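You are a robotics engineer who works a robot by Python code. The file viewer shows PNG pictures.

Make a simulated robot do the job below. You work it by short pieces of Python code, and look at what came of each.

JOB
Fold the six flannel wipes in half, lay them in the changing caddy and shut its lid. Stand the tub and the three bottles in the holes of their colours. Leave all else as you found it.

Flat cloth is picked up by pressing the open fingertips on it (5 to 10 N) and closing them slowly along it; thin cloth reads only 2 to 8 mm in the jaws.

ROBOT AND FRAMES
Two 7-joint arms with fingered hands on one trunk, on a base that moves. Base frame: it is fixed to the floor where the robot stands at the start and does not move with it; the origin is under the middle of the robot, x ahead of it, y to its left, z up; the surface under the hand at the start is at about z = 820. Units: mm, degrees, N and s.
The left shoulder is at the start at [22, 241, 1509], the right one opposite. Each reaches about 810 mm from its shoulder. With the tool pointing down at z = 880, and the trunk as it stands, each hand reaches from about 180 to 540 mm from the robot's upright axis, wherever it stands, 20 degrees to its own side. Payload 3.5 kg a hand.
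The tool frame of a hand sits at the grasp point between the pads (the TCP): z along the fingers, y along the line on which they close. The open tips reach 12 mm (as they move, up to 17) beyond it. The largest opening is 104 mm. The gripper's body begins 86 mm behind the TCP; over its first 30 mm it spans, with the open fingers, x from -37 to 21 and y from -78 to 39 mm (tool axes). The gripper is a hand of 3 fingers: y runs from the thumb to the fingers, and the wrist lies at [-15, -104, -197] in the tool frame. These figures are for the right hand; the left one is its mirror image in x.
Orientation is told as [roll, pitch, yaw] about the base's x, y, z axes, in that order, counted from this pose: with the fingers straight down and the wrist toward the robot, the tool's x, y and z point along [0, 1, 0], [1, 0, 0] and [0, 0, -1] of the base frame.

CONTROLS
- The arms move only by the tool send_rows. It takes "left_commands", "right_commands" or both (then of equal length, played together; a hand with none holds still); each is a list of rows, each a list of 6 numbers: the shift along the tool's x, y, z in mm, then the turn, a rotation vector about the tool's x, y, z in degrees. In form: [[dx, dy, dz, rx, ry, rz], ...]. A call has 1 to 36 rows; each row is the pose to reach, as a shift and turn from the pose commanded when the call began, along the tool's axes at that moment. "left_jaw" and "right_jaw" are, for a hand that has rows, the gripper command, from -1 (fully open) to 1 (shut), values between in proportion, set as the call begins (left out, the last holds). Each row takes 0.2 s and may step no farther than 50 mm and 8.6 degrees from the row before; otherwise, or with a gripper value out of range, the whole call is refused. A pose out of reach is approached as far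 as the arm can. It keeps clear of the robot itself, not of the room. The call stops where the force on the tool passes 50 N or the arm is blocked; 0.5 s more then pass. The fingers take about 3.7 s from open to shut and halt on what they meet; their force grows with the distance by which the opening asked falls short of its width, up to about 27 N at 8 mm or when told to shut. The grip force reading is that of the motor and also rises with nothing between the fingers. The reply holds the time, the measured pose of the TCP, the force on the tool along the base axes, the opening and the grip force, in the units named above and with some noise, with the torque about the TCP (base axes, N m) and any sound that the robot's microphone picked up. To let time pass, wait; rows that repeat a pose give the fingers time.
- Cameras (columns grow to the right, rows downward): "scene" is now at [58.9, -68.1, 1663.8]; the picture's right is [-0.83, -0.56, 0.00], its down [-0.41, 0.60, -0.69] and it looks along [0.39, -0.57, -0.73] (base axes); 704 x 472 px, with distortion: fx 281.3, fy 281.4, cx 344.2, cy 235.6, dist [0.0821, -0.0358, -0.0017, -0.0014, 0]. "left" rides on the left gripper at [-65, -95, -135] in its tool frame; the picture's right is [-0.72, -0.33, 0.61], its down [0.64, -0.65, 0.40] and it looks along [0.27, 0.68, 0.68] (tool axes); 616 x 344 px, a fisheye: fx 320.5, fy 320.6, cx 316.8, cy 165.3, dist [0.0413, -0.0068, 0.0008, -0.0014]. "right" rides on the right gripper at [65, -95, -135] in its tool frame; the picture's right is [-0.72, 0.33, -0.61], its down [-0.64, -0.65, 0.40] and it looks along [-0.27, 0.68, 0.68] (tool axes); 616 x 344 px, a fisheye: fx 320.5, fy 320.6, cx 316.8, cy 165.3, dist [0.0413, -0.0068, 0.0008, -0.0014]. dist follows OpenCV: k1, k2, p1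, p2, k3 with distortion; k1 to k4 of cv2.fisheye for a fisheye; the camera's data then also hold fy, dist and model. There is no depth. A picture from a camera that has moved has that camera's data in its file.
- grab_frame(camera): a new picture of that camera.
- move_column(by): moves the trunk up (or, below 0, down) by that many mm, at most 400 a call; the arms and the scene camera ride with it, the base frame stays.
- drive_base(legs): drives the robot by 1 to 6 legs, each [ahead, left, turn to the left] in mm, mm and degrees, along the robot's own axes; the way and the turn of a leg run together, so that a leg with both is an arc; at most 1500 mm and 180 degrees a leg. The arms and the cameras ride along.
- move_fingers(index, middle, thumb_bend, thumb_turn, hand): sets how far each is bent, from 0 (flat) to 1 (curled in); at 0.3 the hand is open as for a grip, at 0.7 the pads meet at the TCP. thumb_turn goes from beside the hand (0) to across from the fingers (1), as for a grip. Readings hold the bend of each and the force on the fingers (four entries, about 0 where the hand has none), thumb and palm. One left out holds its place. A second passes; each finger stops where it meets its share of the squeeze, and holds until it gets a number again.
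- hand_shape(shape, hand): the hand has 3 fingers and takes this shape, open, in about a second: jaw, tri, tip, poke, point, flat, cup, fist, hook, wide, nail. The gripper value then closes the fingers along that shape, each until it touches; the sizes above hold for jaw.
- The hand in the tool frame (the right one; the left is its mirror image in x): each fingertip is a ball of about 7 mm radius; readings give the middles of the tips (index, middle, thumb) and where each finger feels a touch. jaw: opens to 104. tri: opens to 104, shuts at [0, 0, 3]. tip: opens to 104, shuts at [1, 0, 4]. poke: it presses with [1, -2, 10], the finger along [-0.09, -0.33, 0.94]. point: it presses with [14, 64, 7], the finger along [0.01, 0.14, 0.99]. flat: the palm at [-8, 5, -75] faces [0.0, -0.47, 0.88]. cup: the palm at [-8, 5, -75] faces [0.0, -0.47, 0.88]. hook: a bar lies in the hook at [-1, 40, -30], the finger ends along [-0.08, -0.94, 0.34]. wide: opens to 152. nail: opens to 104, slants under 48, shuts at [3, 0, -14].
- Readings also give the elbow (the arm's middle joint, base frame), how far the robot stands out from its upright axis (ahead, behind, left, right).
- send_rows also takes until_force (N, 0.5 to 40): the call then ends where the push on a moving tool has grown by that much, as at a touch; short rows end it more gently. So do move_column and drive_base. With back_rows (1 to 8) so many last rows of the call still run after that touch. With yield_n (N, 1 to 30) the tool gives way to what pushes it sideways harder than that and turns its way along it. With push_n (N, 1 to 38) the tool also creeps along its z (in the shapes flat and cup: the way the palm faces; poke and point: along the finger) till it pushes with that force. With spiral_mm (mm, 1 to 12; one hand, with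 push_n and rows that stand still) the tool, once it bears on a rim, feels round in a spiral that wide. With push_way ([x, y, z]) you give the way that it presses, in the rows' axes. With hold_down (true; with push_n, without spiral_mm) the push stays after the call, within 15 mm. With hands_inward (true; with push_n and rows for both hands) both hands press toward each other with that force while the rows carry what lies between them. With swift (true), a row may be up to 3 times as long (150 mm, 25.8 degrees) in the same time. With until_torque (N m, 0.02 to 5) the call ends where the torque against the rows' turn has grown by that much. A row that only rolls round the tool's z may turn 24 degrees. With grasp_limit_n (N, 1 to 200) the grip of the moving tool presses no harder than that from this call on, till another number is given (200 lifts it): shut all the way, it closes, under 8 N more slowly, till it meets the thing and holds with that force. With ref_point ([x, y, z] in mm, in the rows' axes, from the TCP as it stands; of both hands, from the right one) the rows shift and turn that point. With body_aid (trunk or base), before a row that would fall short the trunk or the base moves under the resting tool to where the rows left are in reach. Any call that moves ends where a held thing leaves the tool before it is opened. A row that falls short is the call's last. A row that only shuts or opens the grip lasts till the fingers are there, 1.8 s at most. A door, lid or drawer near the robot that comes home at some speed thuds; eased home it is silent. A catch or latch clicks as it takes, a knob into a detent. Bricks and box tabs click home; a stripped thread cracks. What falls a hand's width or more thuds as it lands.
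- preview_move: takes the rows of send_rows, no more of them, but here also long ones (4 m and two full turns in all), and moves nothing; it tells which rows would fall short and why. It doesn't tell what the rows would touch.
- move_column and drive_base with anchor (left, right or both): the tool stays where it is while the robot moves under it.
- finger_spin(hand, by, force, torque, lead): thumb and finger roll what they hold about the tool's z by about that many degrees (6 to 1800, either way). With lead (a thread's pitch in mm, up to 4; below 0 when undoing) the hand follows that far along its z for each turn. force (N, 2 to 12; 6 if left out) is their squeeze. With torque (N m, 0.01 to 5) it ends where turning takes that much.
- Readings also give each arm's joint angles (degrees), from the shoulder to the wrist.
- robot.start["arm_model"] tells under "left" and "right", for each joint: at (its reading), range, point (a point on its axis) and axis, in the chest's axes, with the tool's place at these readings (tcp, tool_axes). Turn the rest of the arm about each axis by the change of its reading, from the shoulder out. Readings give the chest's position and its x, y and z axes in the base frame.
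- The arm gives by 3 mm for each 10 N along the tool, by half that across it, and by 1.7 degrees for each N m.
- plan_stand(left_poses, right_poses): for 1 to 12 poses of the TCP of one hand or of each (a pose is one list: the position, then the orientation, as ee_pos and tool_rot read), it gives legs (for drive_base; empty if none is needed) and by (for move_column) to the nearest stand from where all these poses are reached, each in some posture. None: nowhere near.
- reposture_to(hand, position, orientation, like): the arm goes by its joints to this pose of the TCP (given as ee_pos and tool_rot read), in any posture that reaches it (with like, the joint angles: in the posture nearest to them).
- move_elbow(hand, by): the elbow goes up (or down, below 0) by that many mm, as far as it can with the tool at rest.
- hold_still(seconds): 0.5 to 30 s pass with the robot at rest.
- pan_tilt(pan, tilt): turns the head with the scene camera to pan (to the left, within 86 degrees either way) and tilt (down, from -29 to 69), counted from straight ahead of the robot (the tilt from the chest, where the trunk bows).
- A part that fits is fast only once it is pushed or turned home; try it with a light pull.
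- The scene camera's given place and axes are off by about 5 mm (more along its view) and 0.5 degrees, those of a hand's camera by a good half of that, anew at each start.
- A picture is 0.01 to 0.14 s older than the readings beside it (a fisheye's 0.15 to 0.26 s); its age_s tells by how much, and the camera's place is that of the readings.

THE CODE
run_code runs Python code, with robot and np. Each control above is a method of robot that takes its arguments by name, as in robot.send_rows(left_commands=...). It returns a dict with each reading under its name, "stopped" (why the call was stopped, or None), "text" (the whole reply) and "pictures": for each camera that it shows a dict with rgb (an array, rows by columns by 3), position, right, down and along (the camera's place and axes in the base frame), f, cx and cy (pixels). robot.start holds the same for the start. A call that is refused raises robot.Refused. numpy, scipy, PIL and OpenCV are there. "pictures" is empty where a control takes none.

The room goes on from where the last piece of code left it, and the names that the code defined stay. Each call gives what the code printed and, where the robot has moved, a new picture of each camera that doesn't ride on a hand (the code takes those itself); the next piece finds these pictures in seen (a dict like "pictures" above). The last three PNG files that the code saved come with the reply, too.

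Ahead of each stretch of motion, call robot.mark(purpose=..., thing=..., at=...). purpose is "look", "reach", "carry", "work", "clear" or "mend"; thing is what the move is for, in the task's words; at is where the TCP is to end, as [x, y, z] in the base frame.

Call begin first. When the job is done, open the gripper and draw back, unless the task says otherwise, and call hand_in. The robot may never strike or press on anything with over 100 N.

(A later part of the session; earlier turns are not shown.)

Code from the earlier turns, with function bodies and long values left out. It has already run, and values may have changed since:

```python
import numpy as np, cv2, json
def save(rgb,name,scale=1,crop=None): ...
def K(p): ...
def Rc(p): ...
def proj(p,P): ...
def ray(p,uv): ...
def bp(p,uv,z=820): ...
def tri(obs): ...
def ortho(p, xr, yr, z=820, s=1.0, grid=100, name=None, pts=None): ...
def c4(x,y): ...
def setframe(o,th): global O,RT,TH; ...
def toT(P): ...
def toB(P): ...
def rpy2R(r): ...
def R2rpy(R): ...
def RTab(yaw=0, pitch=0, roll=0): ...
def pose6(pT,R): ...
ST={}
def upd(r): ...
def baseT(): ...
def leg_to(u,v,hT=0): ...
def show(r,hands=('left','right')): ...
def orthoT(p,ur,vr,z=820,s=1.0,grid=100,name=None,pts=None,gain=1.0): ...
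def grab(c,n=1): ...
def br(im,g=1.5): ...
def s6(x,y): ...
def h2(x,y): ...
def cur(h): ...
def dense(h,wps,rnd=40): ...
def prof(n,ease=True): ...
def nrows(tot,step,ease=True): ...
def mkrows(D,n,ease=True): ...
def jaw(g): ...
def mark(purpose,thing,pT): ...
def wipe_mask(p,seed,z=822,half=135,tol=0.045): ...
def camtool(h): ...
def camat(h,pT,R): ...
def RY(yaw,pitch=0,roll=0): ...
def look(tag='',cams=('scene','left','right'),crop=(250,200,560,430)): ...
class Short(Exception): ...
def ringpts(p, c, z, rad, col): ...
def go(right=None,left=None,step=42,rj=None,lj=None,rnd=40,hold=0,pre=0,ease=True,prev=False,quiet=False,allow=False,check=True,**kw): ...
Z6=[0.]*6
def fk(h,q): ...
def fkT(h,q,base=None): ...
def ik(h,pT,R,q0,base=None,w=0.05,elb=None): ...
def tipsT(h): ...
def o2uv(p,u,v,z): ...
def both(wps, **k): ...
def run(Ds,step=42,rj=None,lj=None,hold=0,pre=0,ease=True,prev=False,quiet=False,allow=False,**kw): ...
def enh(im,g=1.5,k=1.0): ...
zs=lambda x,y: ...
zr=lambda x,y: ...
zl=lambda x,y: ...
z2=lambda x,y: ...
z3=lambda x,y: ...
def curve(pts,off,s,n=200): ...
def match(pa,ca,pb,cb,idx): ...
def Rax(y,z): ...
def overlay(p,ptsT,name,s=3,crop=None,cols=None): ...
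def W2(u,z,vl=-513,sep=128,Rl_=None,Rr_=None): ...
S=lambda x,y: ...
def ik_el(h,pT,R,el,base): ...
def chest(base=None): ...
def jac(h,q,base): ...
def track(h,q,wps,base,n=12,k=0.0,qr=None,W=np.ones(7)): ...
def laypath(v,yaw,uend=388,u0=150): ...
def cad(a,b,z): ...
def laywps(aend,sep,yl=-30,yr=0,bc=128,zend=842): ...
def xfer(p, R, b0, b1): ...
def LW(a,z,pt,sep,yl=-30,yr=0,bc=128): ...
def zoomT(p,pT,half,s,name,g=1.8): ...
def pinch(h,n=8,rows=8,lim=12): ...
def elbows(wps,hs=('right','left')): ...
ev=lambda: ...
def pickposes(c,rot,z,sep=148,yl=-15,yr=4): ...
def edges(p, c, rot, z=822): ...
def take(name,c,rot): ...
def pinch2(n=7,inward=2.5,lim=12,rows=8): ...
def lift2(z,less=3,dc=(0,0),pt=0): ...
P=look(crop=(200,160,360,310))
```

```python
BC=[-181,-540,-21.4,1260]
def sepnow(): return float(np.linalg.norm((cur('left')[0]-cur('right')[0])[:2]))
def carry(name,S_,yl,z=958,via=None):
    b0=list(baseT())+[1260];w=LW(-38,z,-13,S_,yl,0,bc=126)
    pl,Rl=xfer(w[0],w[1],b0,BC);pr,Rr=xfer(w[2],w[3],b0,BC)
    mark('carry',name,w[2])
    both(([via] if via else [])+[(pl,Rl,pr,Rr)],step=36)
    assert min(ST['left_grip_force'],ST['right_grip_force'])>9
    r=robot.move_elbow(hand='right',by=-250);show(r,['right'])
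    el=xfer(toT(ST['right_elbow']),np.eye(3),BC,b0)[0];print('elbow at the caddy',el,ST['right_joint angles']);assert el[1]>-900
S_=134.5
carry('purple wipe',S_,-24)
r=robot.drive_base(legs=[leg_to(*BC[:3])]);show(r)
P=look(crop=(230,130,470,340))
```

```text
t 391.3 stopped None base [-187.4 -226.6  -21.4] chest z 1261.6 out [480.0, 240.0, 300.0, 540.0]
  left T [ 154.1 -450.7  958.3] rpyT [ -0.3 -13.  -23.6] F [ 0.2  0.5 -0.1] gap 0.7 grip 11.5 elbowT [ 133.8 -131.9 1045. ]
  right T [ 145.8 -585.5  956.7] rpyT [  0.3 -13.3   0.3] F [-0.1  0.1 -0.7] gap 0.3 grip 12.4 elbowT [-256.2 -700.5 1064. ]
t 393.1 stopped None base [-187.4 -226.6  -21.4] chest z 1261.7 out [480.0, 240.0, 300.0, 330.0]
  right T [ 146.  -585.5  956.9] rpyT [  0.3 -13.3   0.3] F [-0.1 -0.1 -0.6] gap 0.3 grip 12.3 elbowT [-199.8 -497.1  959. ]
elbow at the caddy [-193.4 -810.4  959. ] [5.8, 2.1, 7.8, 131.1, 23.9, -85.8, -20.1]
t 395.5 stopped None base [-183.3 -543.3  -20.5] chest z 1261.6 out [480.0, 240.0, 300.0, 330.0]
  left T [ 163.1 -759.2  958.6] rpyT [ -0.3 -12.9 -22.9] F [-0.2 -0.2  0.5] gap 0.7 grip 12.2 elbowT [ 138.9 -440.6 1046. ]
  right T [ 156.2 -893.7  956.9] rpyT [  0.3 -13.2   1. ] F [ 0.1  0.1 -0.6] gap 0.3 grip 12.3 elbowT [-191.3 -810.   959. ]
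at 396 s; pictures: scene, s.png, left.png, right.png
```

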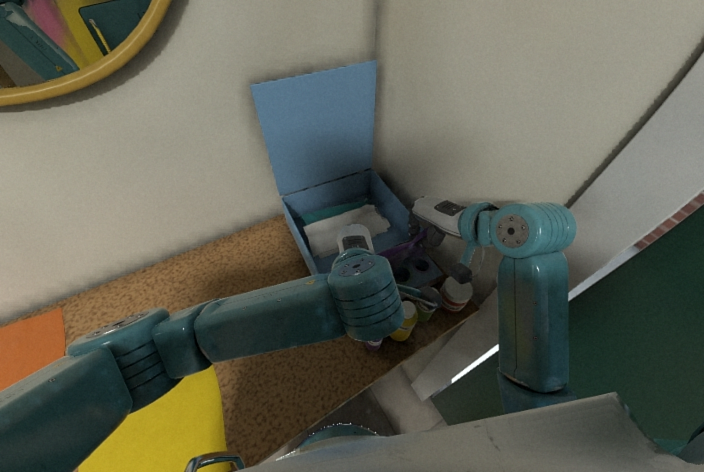

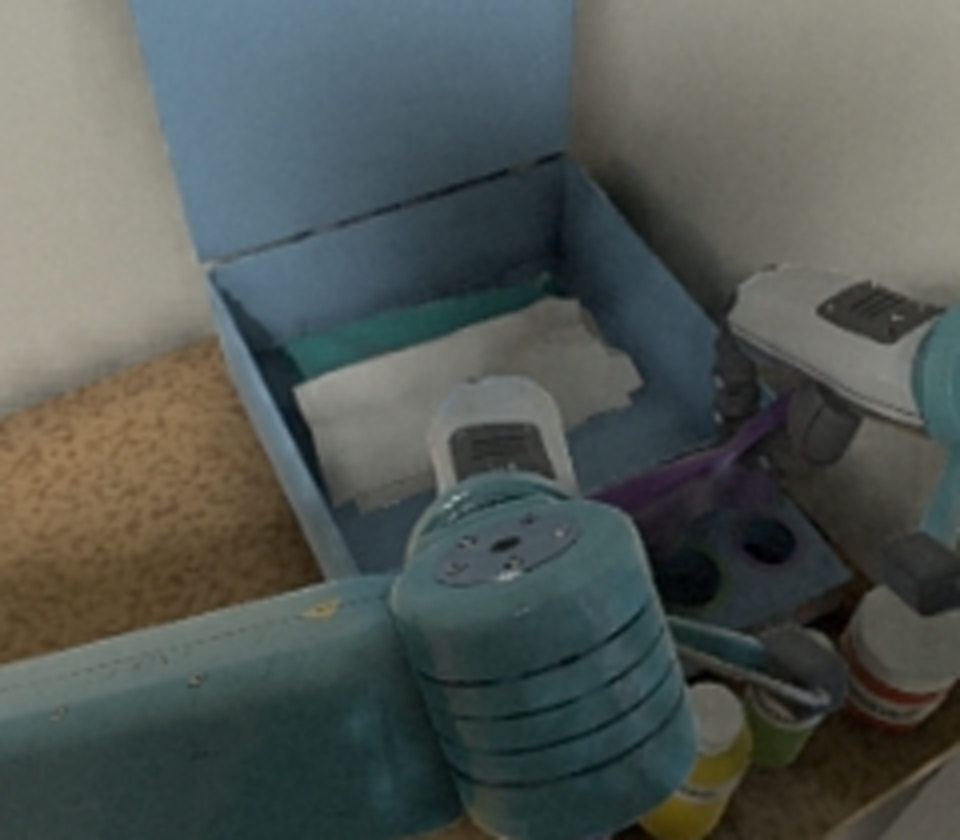

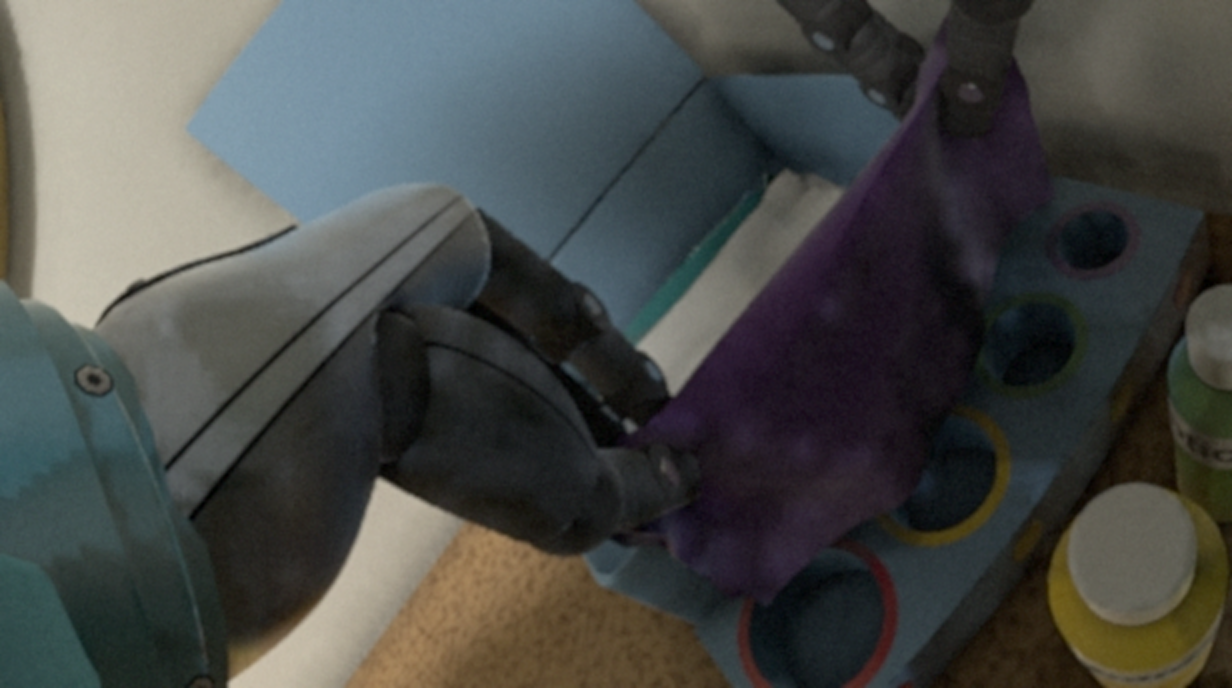

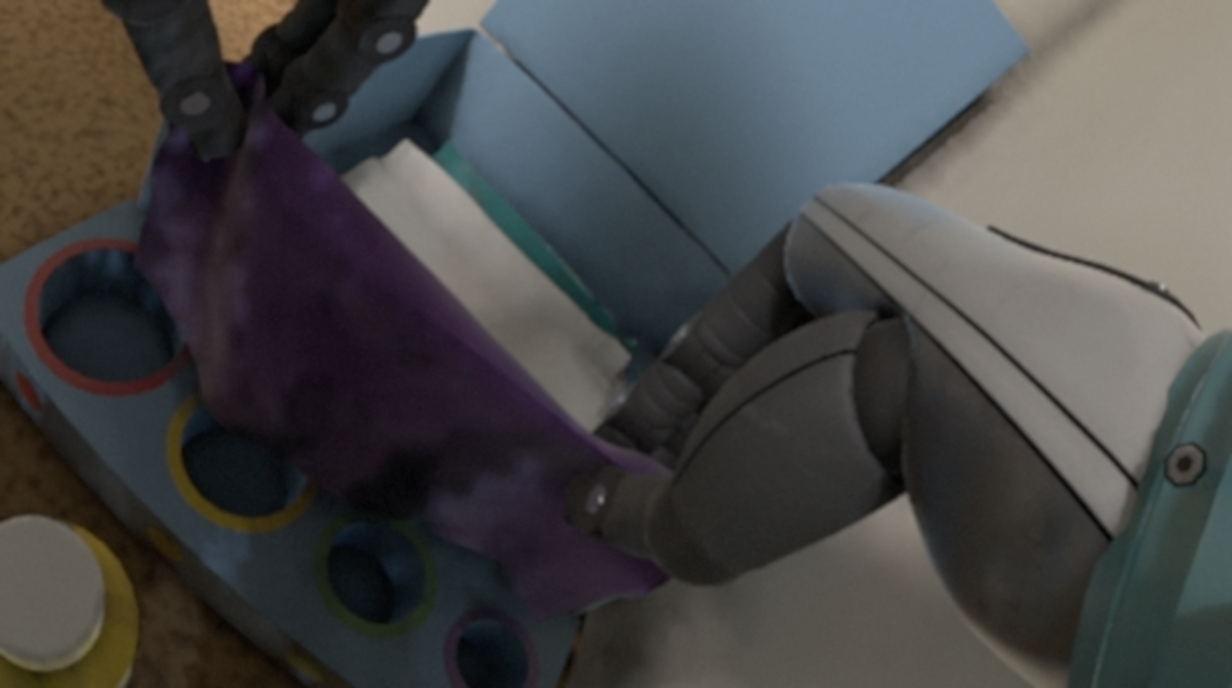

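```python
RING={'red':(-54,33.5,31),'yellow':(-54,106,26),'green':(-54,169,21),'purple':(-54,223,17)}
def rings(P,cams=('left','right'),cols=RING):
    out={}
    for col in cols:
        a,b,rad=RING[col];o=[]
        for k in cams:
            try: c,r,n=ringpts(P[k],cad(a,b,854)[:2],854,rad,col);o.append((c,r,n))
            except Exception as e: o.append(None)
        out[col]=o;print(col,cad(a,b,854)[:2],o)
    return out
rings(P)
```

```text
red [ 146.8 -736.7] [(array([ 156.5, -739. ]), np.float64(31.5), 33), (array([ 150.9, -738.6]), np.float64(31.4), 42)]
yellow [ 141.7 -809. ] [(array([ 150.5, -810.7]), np.float64(26.4), 36), (array([ 146.2, -810.6]), np.float64(26.6), 34)]
green [ 137.3 -871.8] [(array([ 144.2, -872.3]), np.float64(21.6), 57), (array([ 140.7, -872.8]), np.float64(21.8), 57)]
purple [ 133.6 -925.7] [(array([ 139.2, -926.2]), np.float64(18.0), 52), (array([ 136.8, -927.3]), np.float64(18.0), 44)]
at 396 s; pictures: none, as the robot has not moved
```

```python
CA=dict(o=np.array([205.5,-708]),th=-4.3);RING={'red':(-49.5,34.5,31),'yellow':(-49.5,106.5,26),'green':(-49.5,169,21),'purple':(-49.5,223,17)}
def lay(name,S_,yl,aend,zend,bc=126):
    mark('carry',name,cad(aend,bc+S_/2,zend))
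    mid=[LW((88+aend)/2+5,max(zend+14,870),-8,S_,yl,0,bc)] if aend>120 else []
    both([LW(-5,946,-10,S_,yl,0,bc),LW(48,920,-8,S_,yl,0,bc),LW(86,max(884,zend+12),-8,S_,yl,0,bc)]+mid+[LW(aend,zend,-8,S_,yl,0,bc)],step=24)
lay('purple wipe',134.5,-23,146,856)
P=look(crop=(230,130,470,340))
```

```text
t 398.7 stopped None base [-183.3 -543.8  -20.5] chest z 1262.2 out [660.0, 240.0, 300.0, 360.0]
  left T [ 346.9 -777.3  856. ] rpyT [ -0.   -8.  -22.9] F [-1.1 -0.1  1.1] gap 0.7 grip 12.0 elbowT [ 162.  -443.8 1071. ]
  right T [ 336.9 -911.5  856.4] rpyT [-0.2 -8.1 -0.1] F [-0.1  0.2 -0.3] gap 0.3 grip 12.0 elbowT [ -72.9 -899.5 1020. ]
at 399 s; pictures: scene, s.png, left.png, right.png
```

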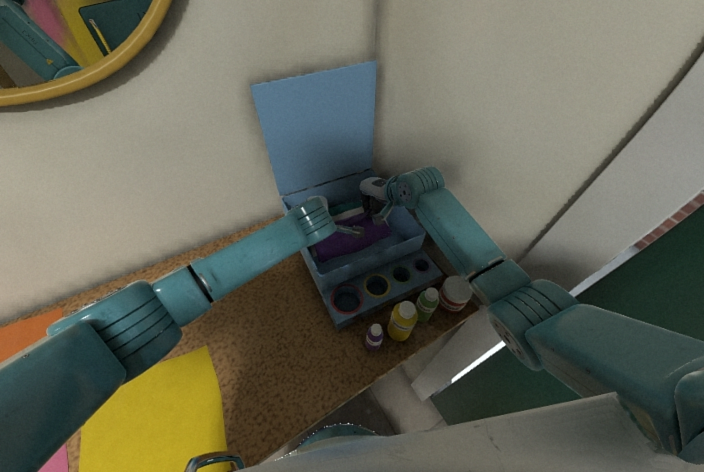

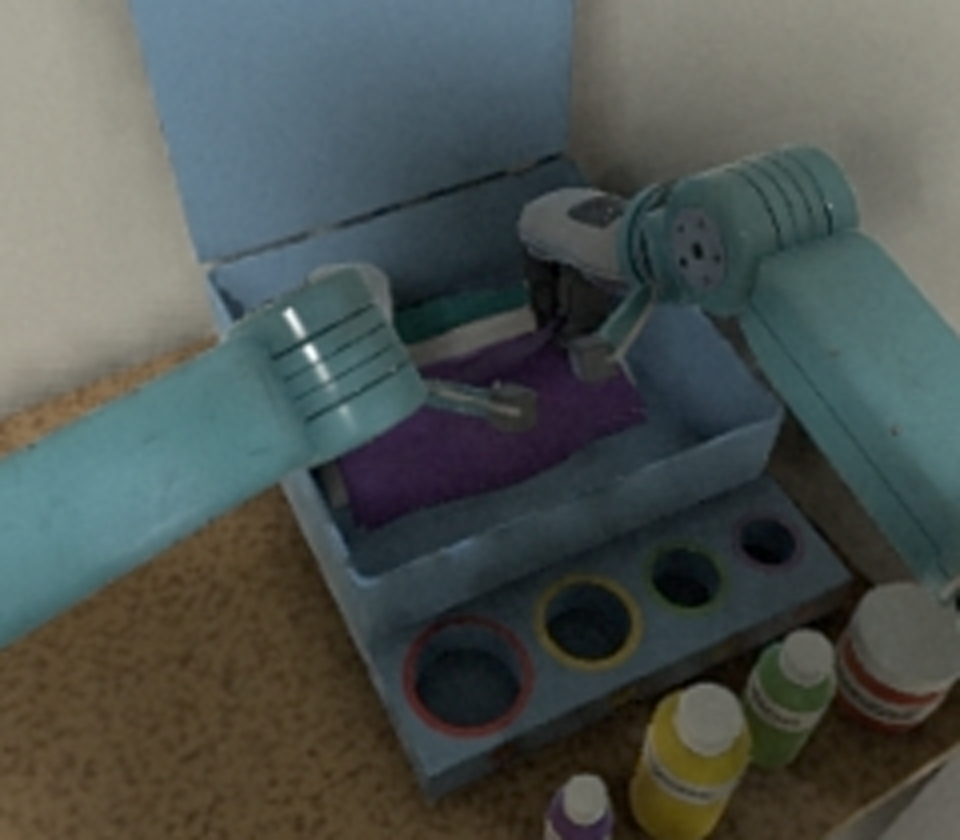

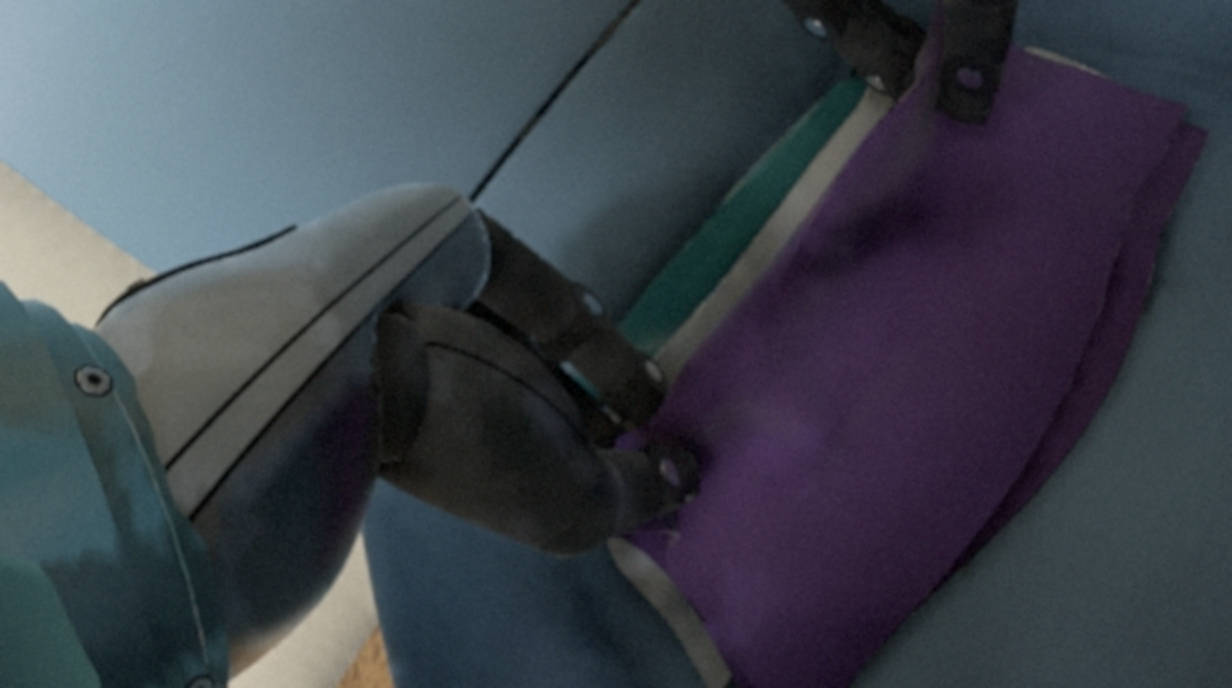

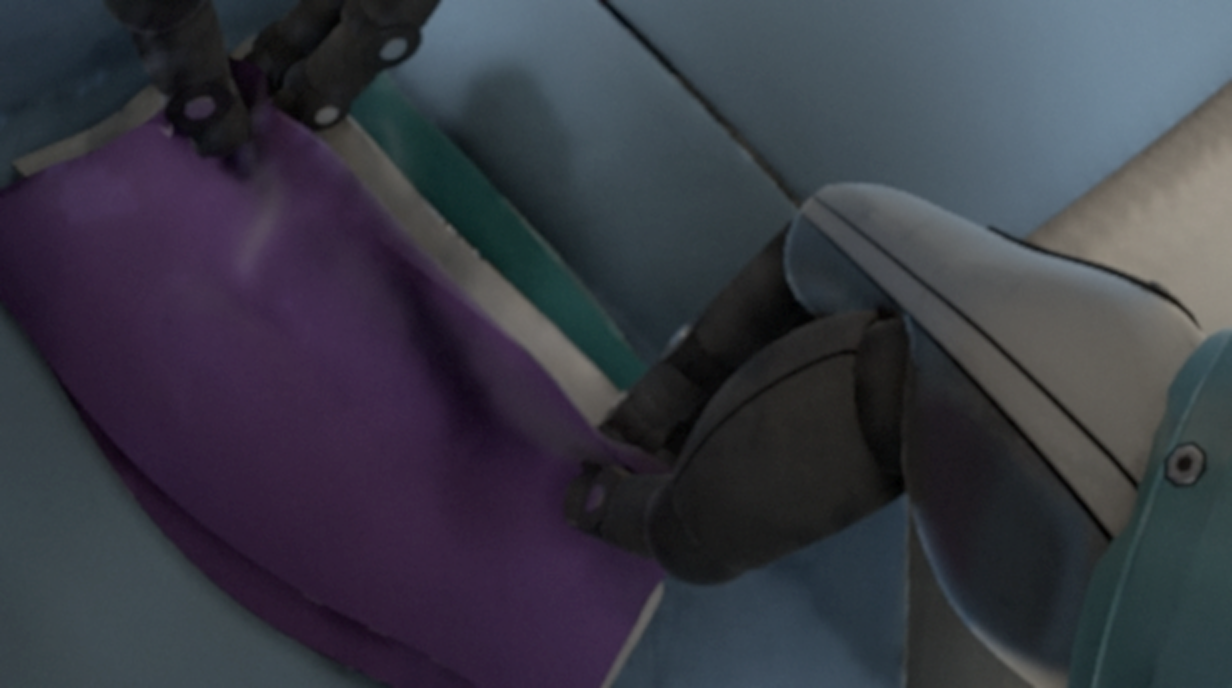

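```python
def release(name,S_,yl,aend,zend,bc=126):
    mark('clear',name,cad(aend+16,190,948))
    both([LW(aend+10,zend+32,-8,S_+3,yl,0,bc),LW(aend+16,max(948,zend+70),-8,148,-20,1,bc=114)],step=26,pre=4,lj=jaw(36),rj=jaw(36))
    P={c:grab(c,3) for c in('scene','left','right')}
    for c in P: orthoT(P[c],(190,450),(-990,-700),zend-14,3,50,name=c+'_o.png',gain=1.7)
    return P
P=release('purple wipe',134.5,-23,146,856)
```

```text
t 401.8 stopped None base [-183.3 -543.8  -20.5] chest z 1261.1 out [690.0, 240.0, 310.0, 360.0]
  left T [ 363.9 -760.3  948.3] rpyT [ -0.2  -8.  -20.1] F [-0.6 -0.1 -0.3] gap 36.3 grip 0.0 elbowT [ 191.3 -427.2 1098. ]
  right T [ 353.  -908.2  947.7] rpyT [ 0.1 -7.8  0.9] F [-0.2  0.3 -0.3] gap 35.6 grip 0.2 elbowT [ -44.  -911.4 1045. ]
at 402 s; pictures: scene, scene_o.png, left_o.png, right_o.png
```

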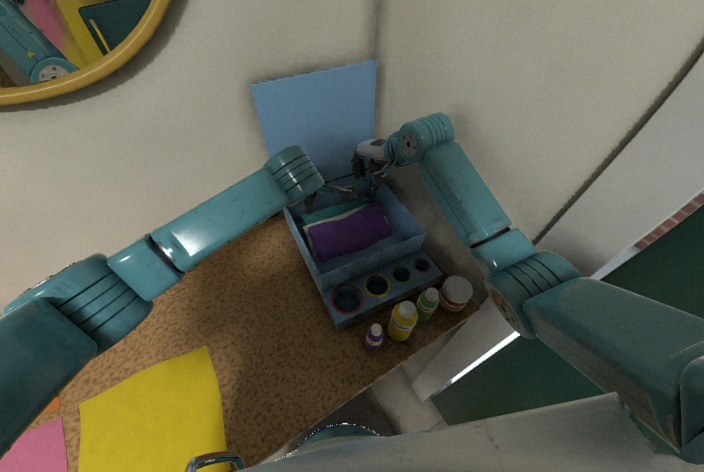

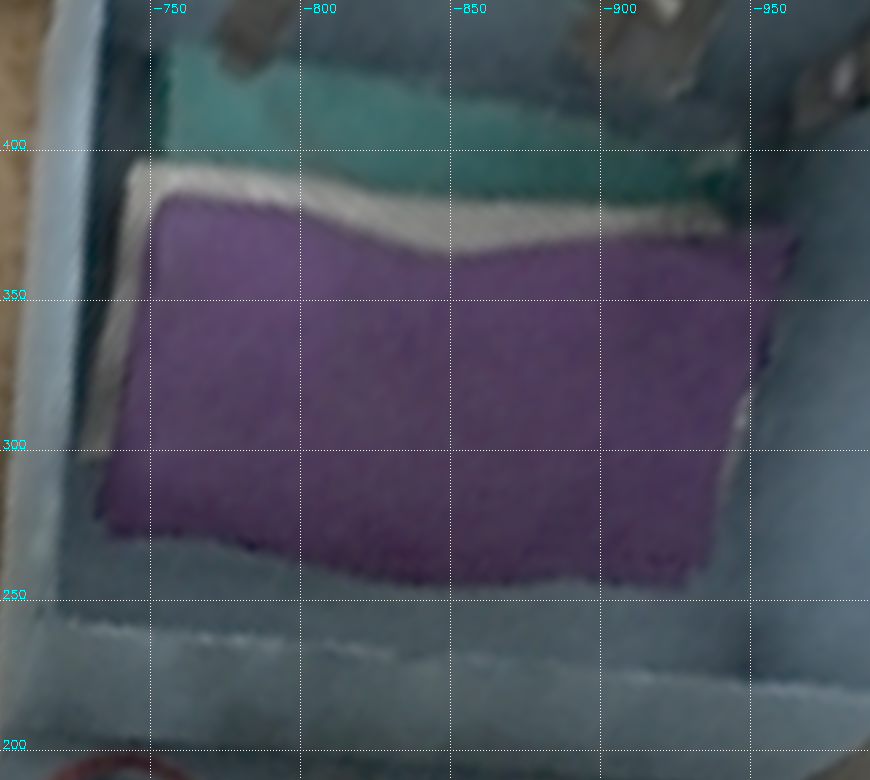

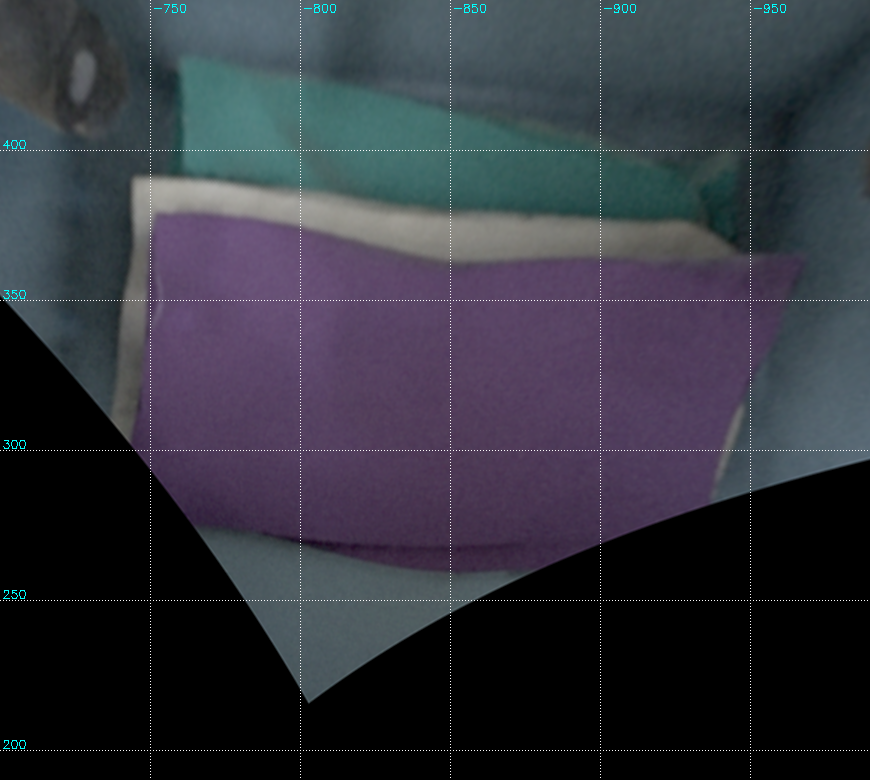

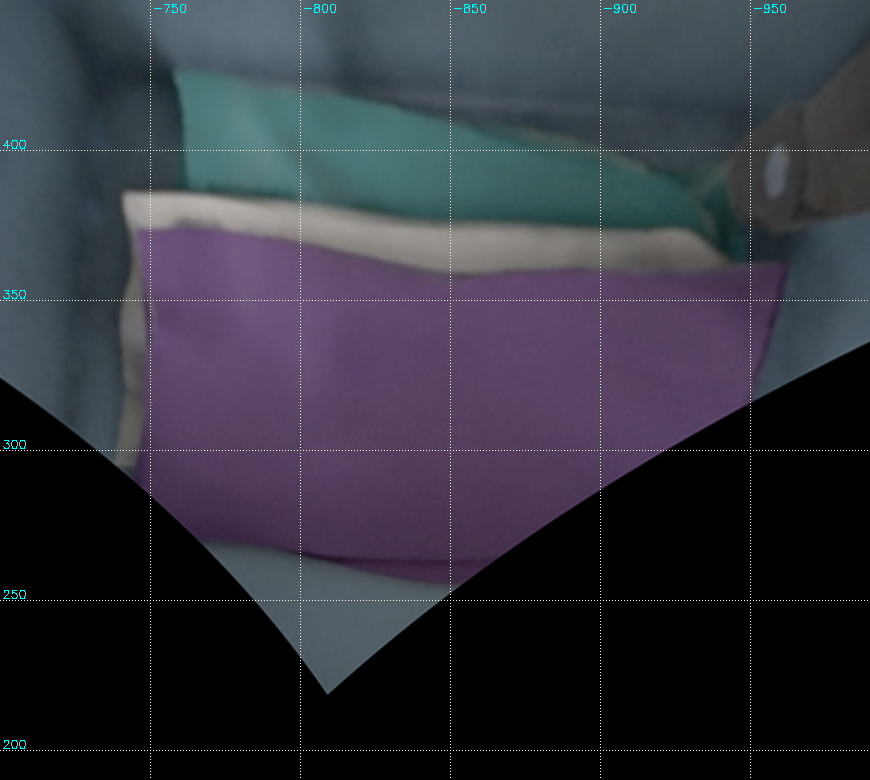

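```python
c=np.array([126.5,-353.]);rot=-3
mark('reach','yellow wipe',pickposes(c,rot,835)[2])
r=robot.drive_base(legs=[leg_to(-216,-105,-21.4)]);show(r)
assert r['stopped'] is None
w=pickposes(c,rot,885)
both([(w[0]+[40,-5,30],w[1],w[2]+[40,-5,30],w[3]),w],step=42,lj=jaw(36),rj=jaw(36))
P={k:grab(k,3) for k in('left','right')}
for k in P: print(k,edges(P[k],c,rot));orthoT(P[k],(-10,260),(-490,-210),822,2.5,50,name=k+'_o.png',gain=1.3)
```

```text
t 404.2 stopped None base [-215.8 -111.6  -22.2] chest z 1261.1 out [690.0, 240.0, 310.0, 360.0]
  left T [ 321.  -341.5  948.2] rpyT [ -0.4  -8.1 -21.5] F [-0.1 -0.1  0.1] gap 36.3 grip 0.1 elbowT [ 157.1   -6.  1098. ]
  right T [ 306.5 -489.   948.5] rpyT [-0.  -7.8 -0.5] F [-0.4 -0.  -0.1] gap 35.6 grip 0.1 elbowT [ -90.8 -483.7 1045. ]
t 406.1 stopped None base [-215.8 -112.   -22.2] chest z 1261.4 out [500.0, 240.0, 310.0, 420.0]
  left T [ 130.1 -280.5  885.1] rpyT [  0.4  -0.1 -18.2] F [ 0.2 -0.6  1. ] gap 36.3 grip 0.0 elbowT [ 102.3   31.2 1026. ]
  right T [ 122.3 -428.1  885.1] rpyT [0.  0.  1.1] F [0.4 0.1 0.2] gap 35.6 grip 0.1 elbowT [-241.3 -481.9  986. ]
left {('u', -40): [None, 109.5], ('u', 0): [-101.5, 110.5], ('u', 40): [-101.0, 108.5], ('v', -50): [-101.0, None]}
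right {('u', -40): [None, 105.0], ('u', 0): [-107.5, 106.0], ('u', 40): [None, 104.0], ('v', -50): [None, None]}
at 406 s; pictures: scene, left_o.png, right_o.png
```

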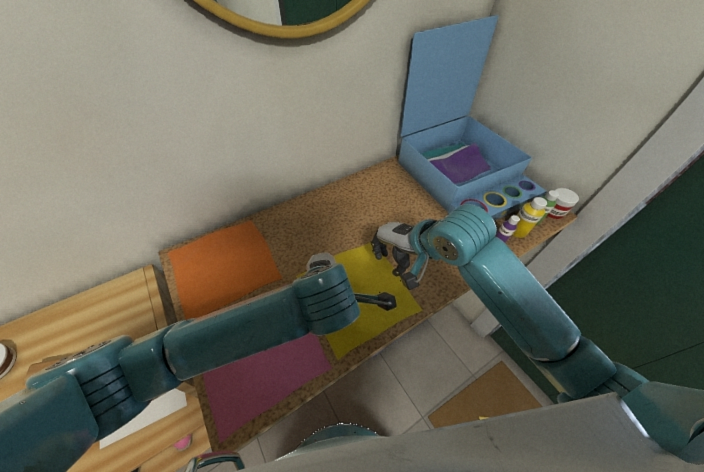

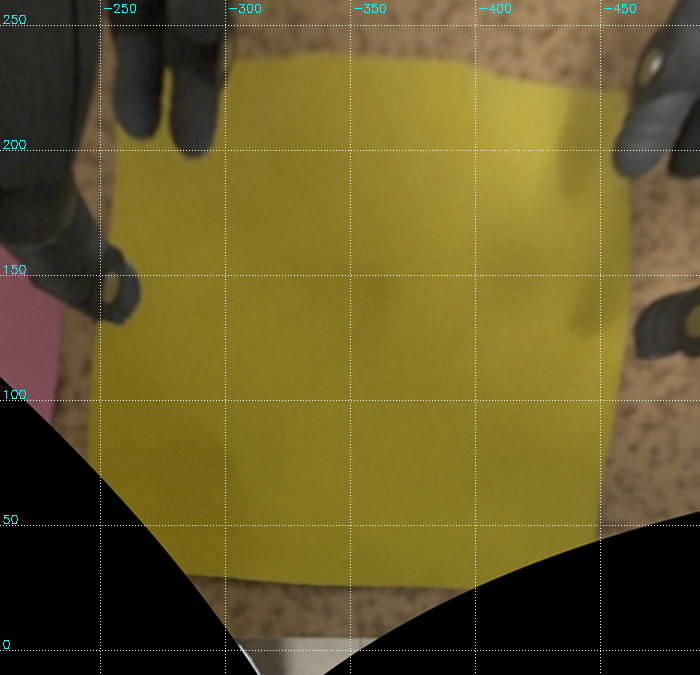

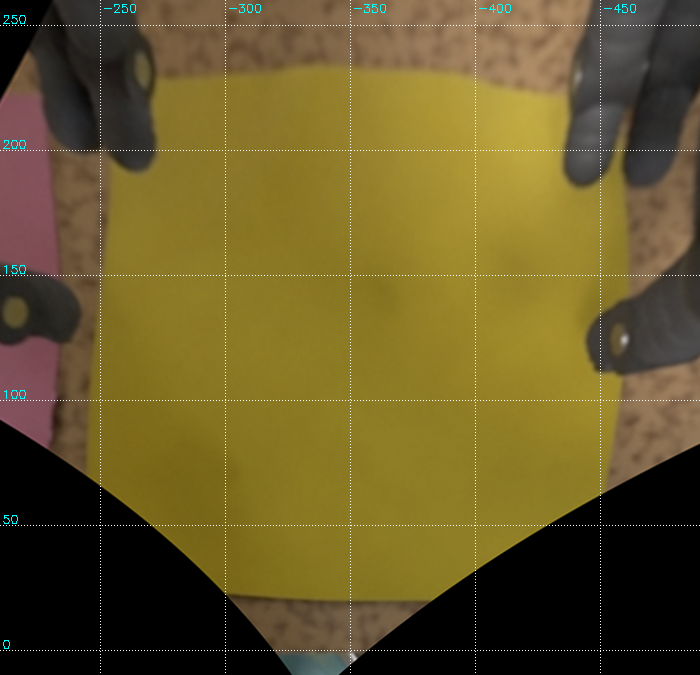

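```python
def take(name,c,rot,gap=42,dc=(5,-5),z=945):
    both([pickposes(c,rot,834.5,150)],step=24,lj=jaw(gap),rj=jaw(gap))
    mark('work',name,np.r_[c,z]+[dc[0],-72+dc[1],0])
    ok=pinch2()
    if ok: both(lift2(z,3,dc,-5),step=22,rnd=8)
    return ok
c=np.array([128,-354.])
ok=take('yellow wipe',c,rot)
P=look(crop=(280,200,480,380));print(ok,sepnow())
```

```text
t 407.5 stopped None base [-215.9 -112.   -22.2] chest z 1261.4 out [500.0, 240.0, 310.0, 420.0]
  left T [ 131.7 -279.2  834.4] rpyT [ -0.1   0.1 -18.1] F [-0.3  0.1  1.3] gap 41.2 grip 0.0 elbowT [  89.6   41.9 1013. ]
  right T [ 124.2 -429.4  833.5] rpyT [0.  0.2 1.1] F [ 0.1 -0.2  0.3] gap 40.7 grip 0.1 elbowT [-253.8 -472.2  981. ]
pressed at [array([ 131.7, -279.9,  831.9]), array([ 124.5, -429.5,  832.7])] [7.3, 8.5] tries 1
t 413.3 stopped None base [-215.8 -111.9  -22.2] chest z 1261.4 out [480.0, 240.0, 310.0, 420.0]
  left T [ 132.2 -281.2  831.6] rpyT [ -0.2  -0.1 -17.6] F [0.5 2.6 8.2] gap 2.1 grip 11.7 elbowT [  87.   40. 1012.]
  right T [ 125.6 -426.2  832.3] rpyT [ 0.1 -0.2  1.1] F [ 1.7 -0.7  6.9] gap 2.0 grip 11.9 elbowT [-253.4 -470.   980. ]
  > left_mean force: [1.04, 1.66, 7.16]
  > right_mean force: [1.17, -0.2, 7.24]
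  tips [[-4.0, 12.2, 3.1], [11.1, 8.3, 3.6], [-0.5, -1.2, 2.1]] margin 9.5
  tips [[6.2, 3.9, 3.5], [-11.5, 0.4, 3.8], [1.2, -10.3, 1.4]] margin 10.7
t 415.2 stopped None base [-215.8 -112.   -22.2] chest z 1260.9 out [480.0, 240.0, 300.0, 420.0]
  left T [ 136.9 -289.   942.5] rpyT [  0.   -4.5 -17.8] F [-0.3 -0.6  0.1] gap 2.0 grip 12.0 elbowT [ 110.6   11.8 1037. ]
  right T [ 129.8 -429.9  941.5] rpyT [-0.  -4.5  1.1] F [-0.2  0.  -0.4] gap 0.0 grip 11.7 elbowT [-228.8 -491.5  991. ]
True 141.05842761068908
at 416 s; pictures: scene, s.png, left.png, right.png
```

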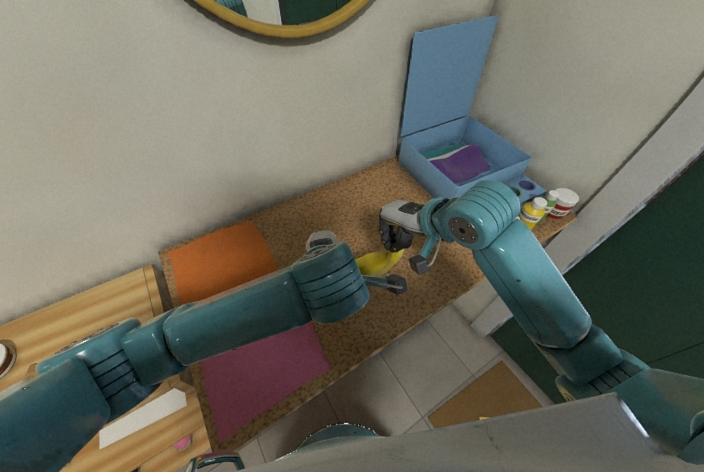

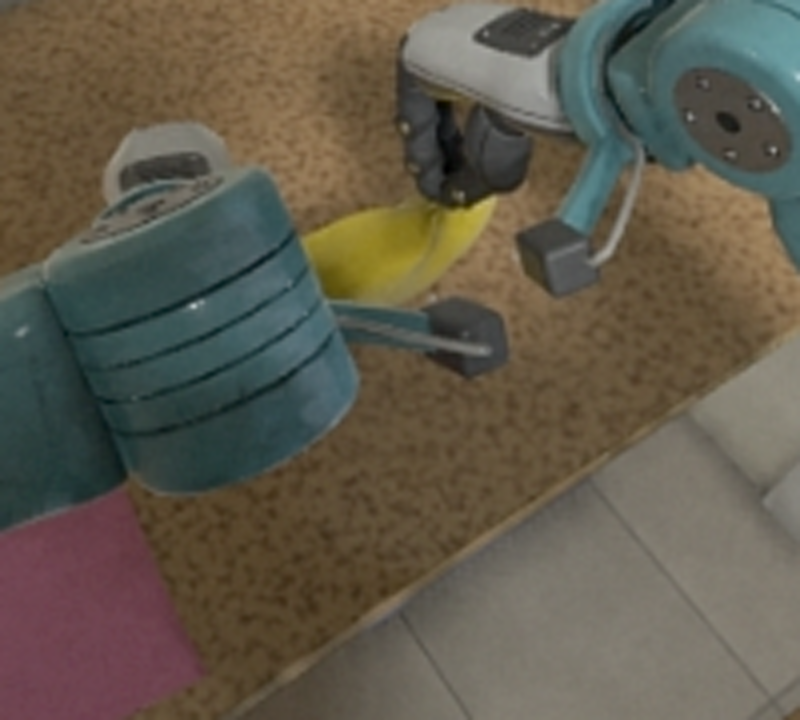

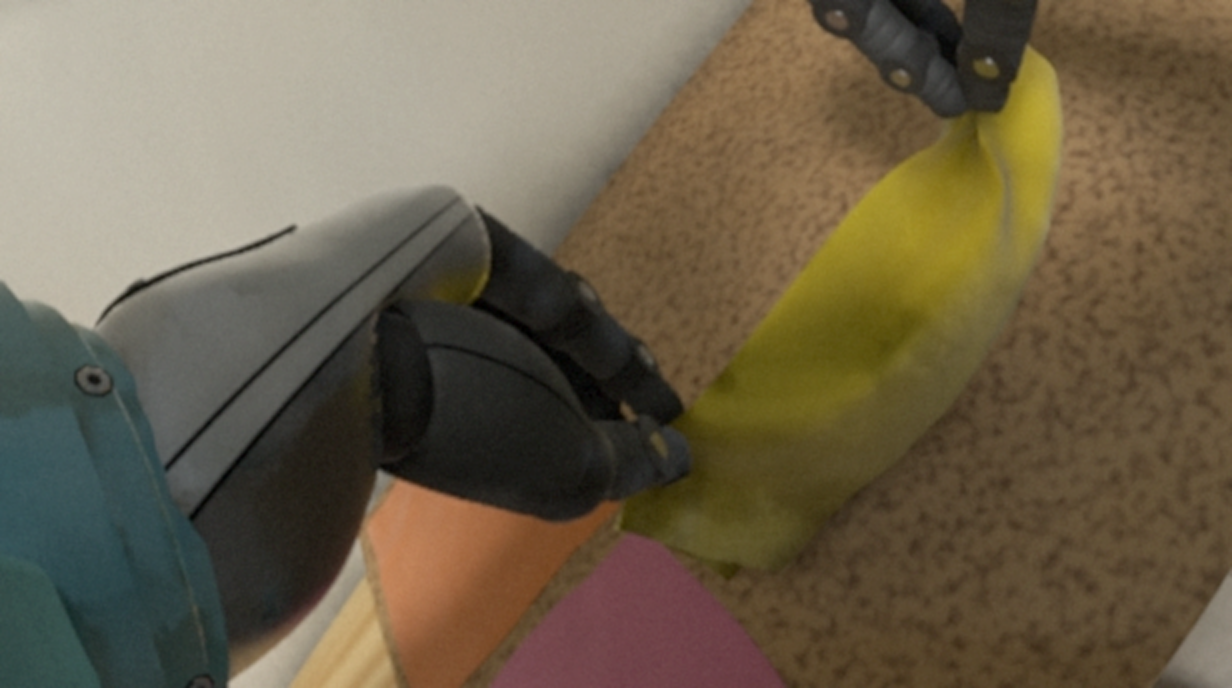

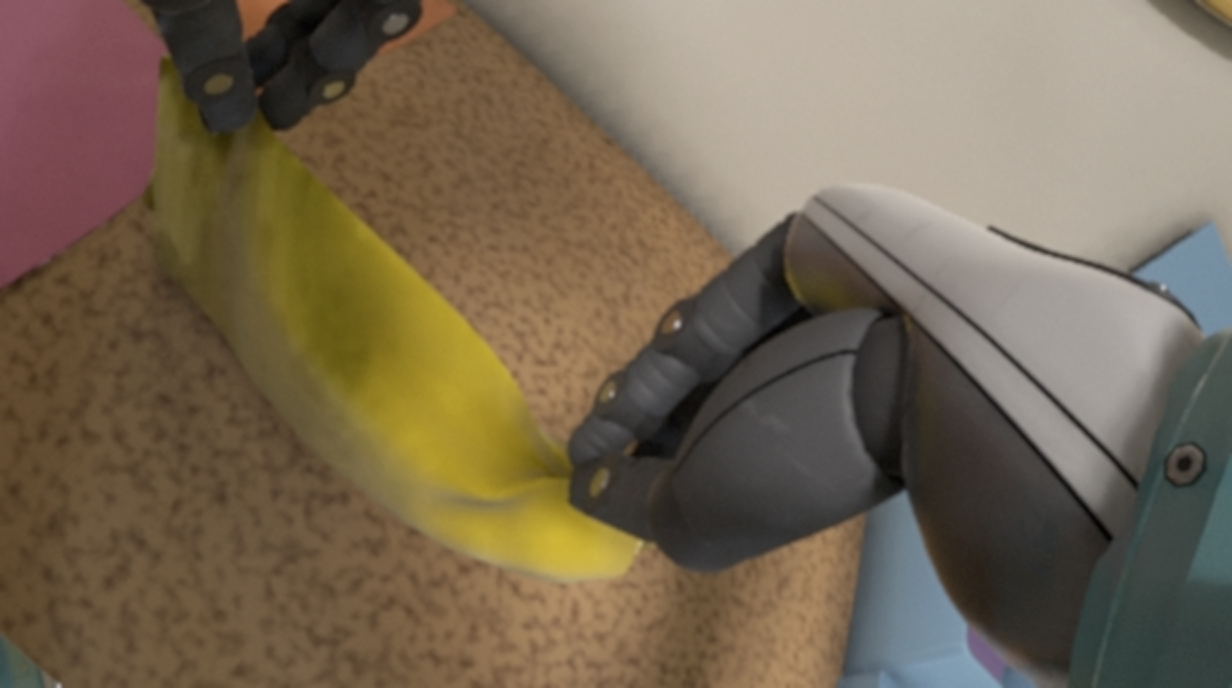

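```python
P=look(crop=(280,200,480,380));print(ST['left_fingertips'],ST['right_fingertips'])
```

```text
[[-6.4, 11.8, 2.5], [11.1, 8.3, 3.6], [0.1, -1.2, 1.8]] [[5.8, -0.9, 1.1], [-10.9, 0.2, 3.5], [0.6, -8.1, 1.9]]
at 416 s; pictures: s.png, left.png, right.png
```

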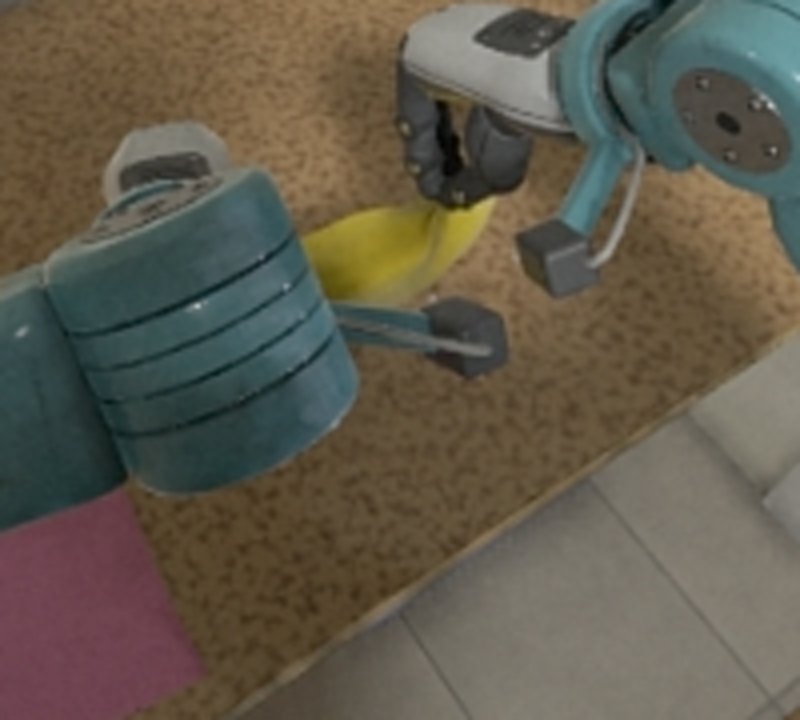

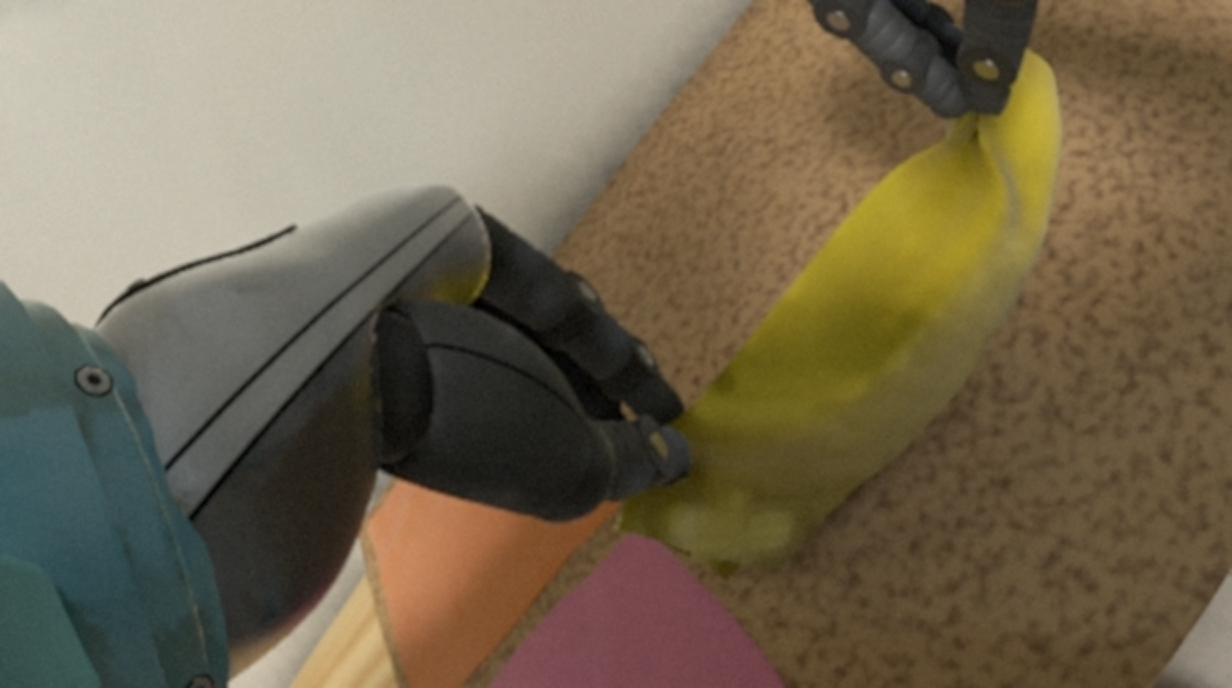

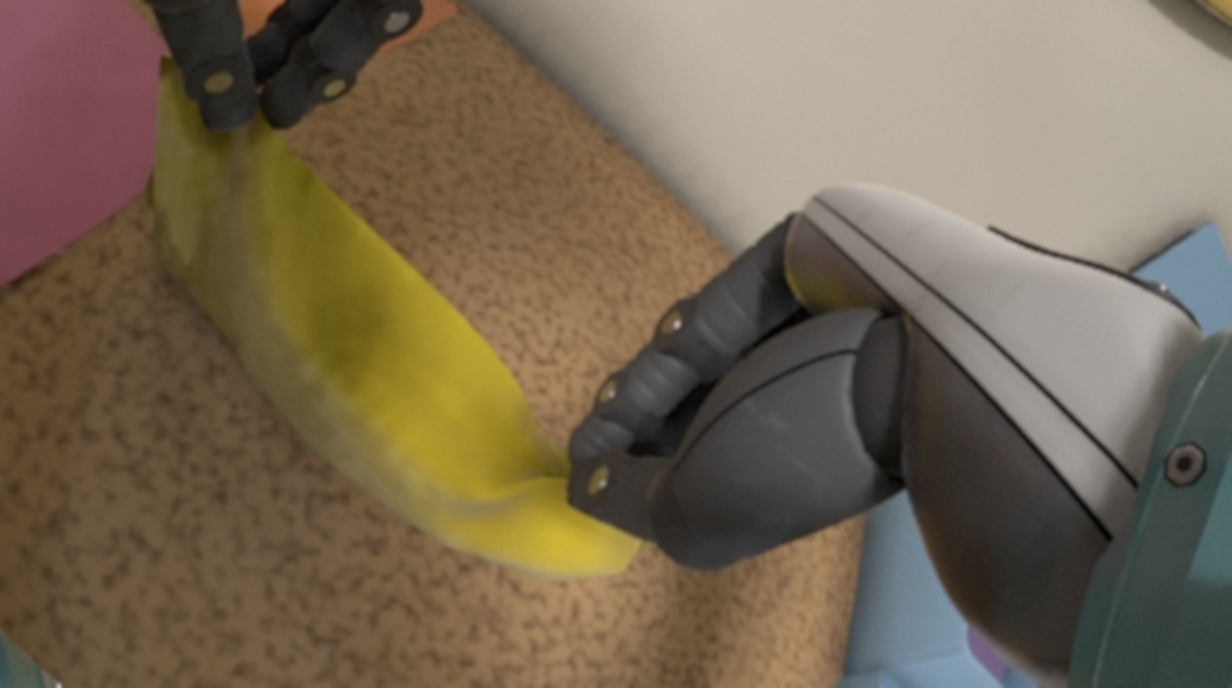

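```python
P={c:grab(c,6) for c in('scene','left','right')}
for n,a,b in (('fold left end',(622,527),(163,60)),('corner',(730,574),(143,202)),('right end',(1028,47),(642,543))):
    X,e=tri([(P['left'],np.array(a)/2),(P['right'],np.array(b)/2)]);print(n,toT(X),e)
zoomT(P['left'],[137,-275,880],60,8,'left.png');zoomT(P['right'],[137,-275,880],70,7,'right.png');zoomT(P['scene'],[130,-400,900],40,12,'s.png')
```

```text
fold left end [ 123.1 -270.5  947.3] [1.5, 1.5]
corner [ 135.  -262.   870.3] [2.4, 2.4]
right end [ 118.5 -452.8  931.8] [0.4, 0.4]
left.png 310 210
right.png 18 29
s.png 337 223
at 416 s; pictures: left.png, right.png, s.png
```

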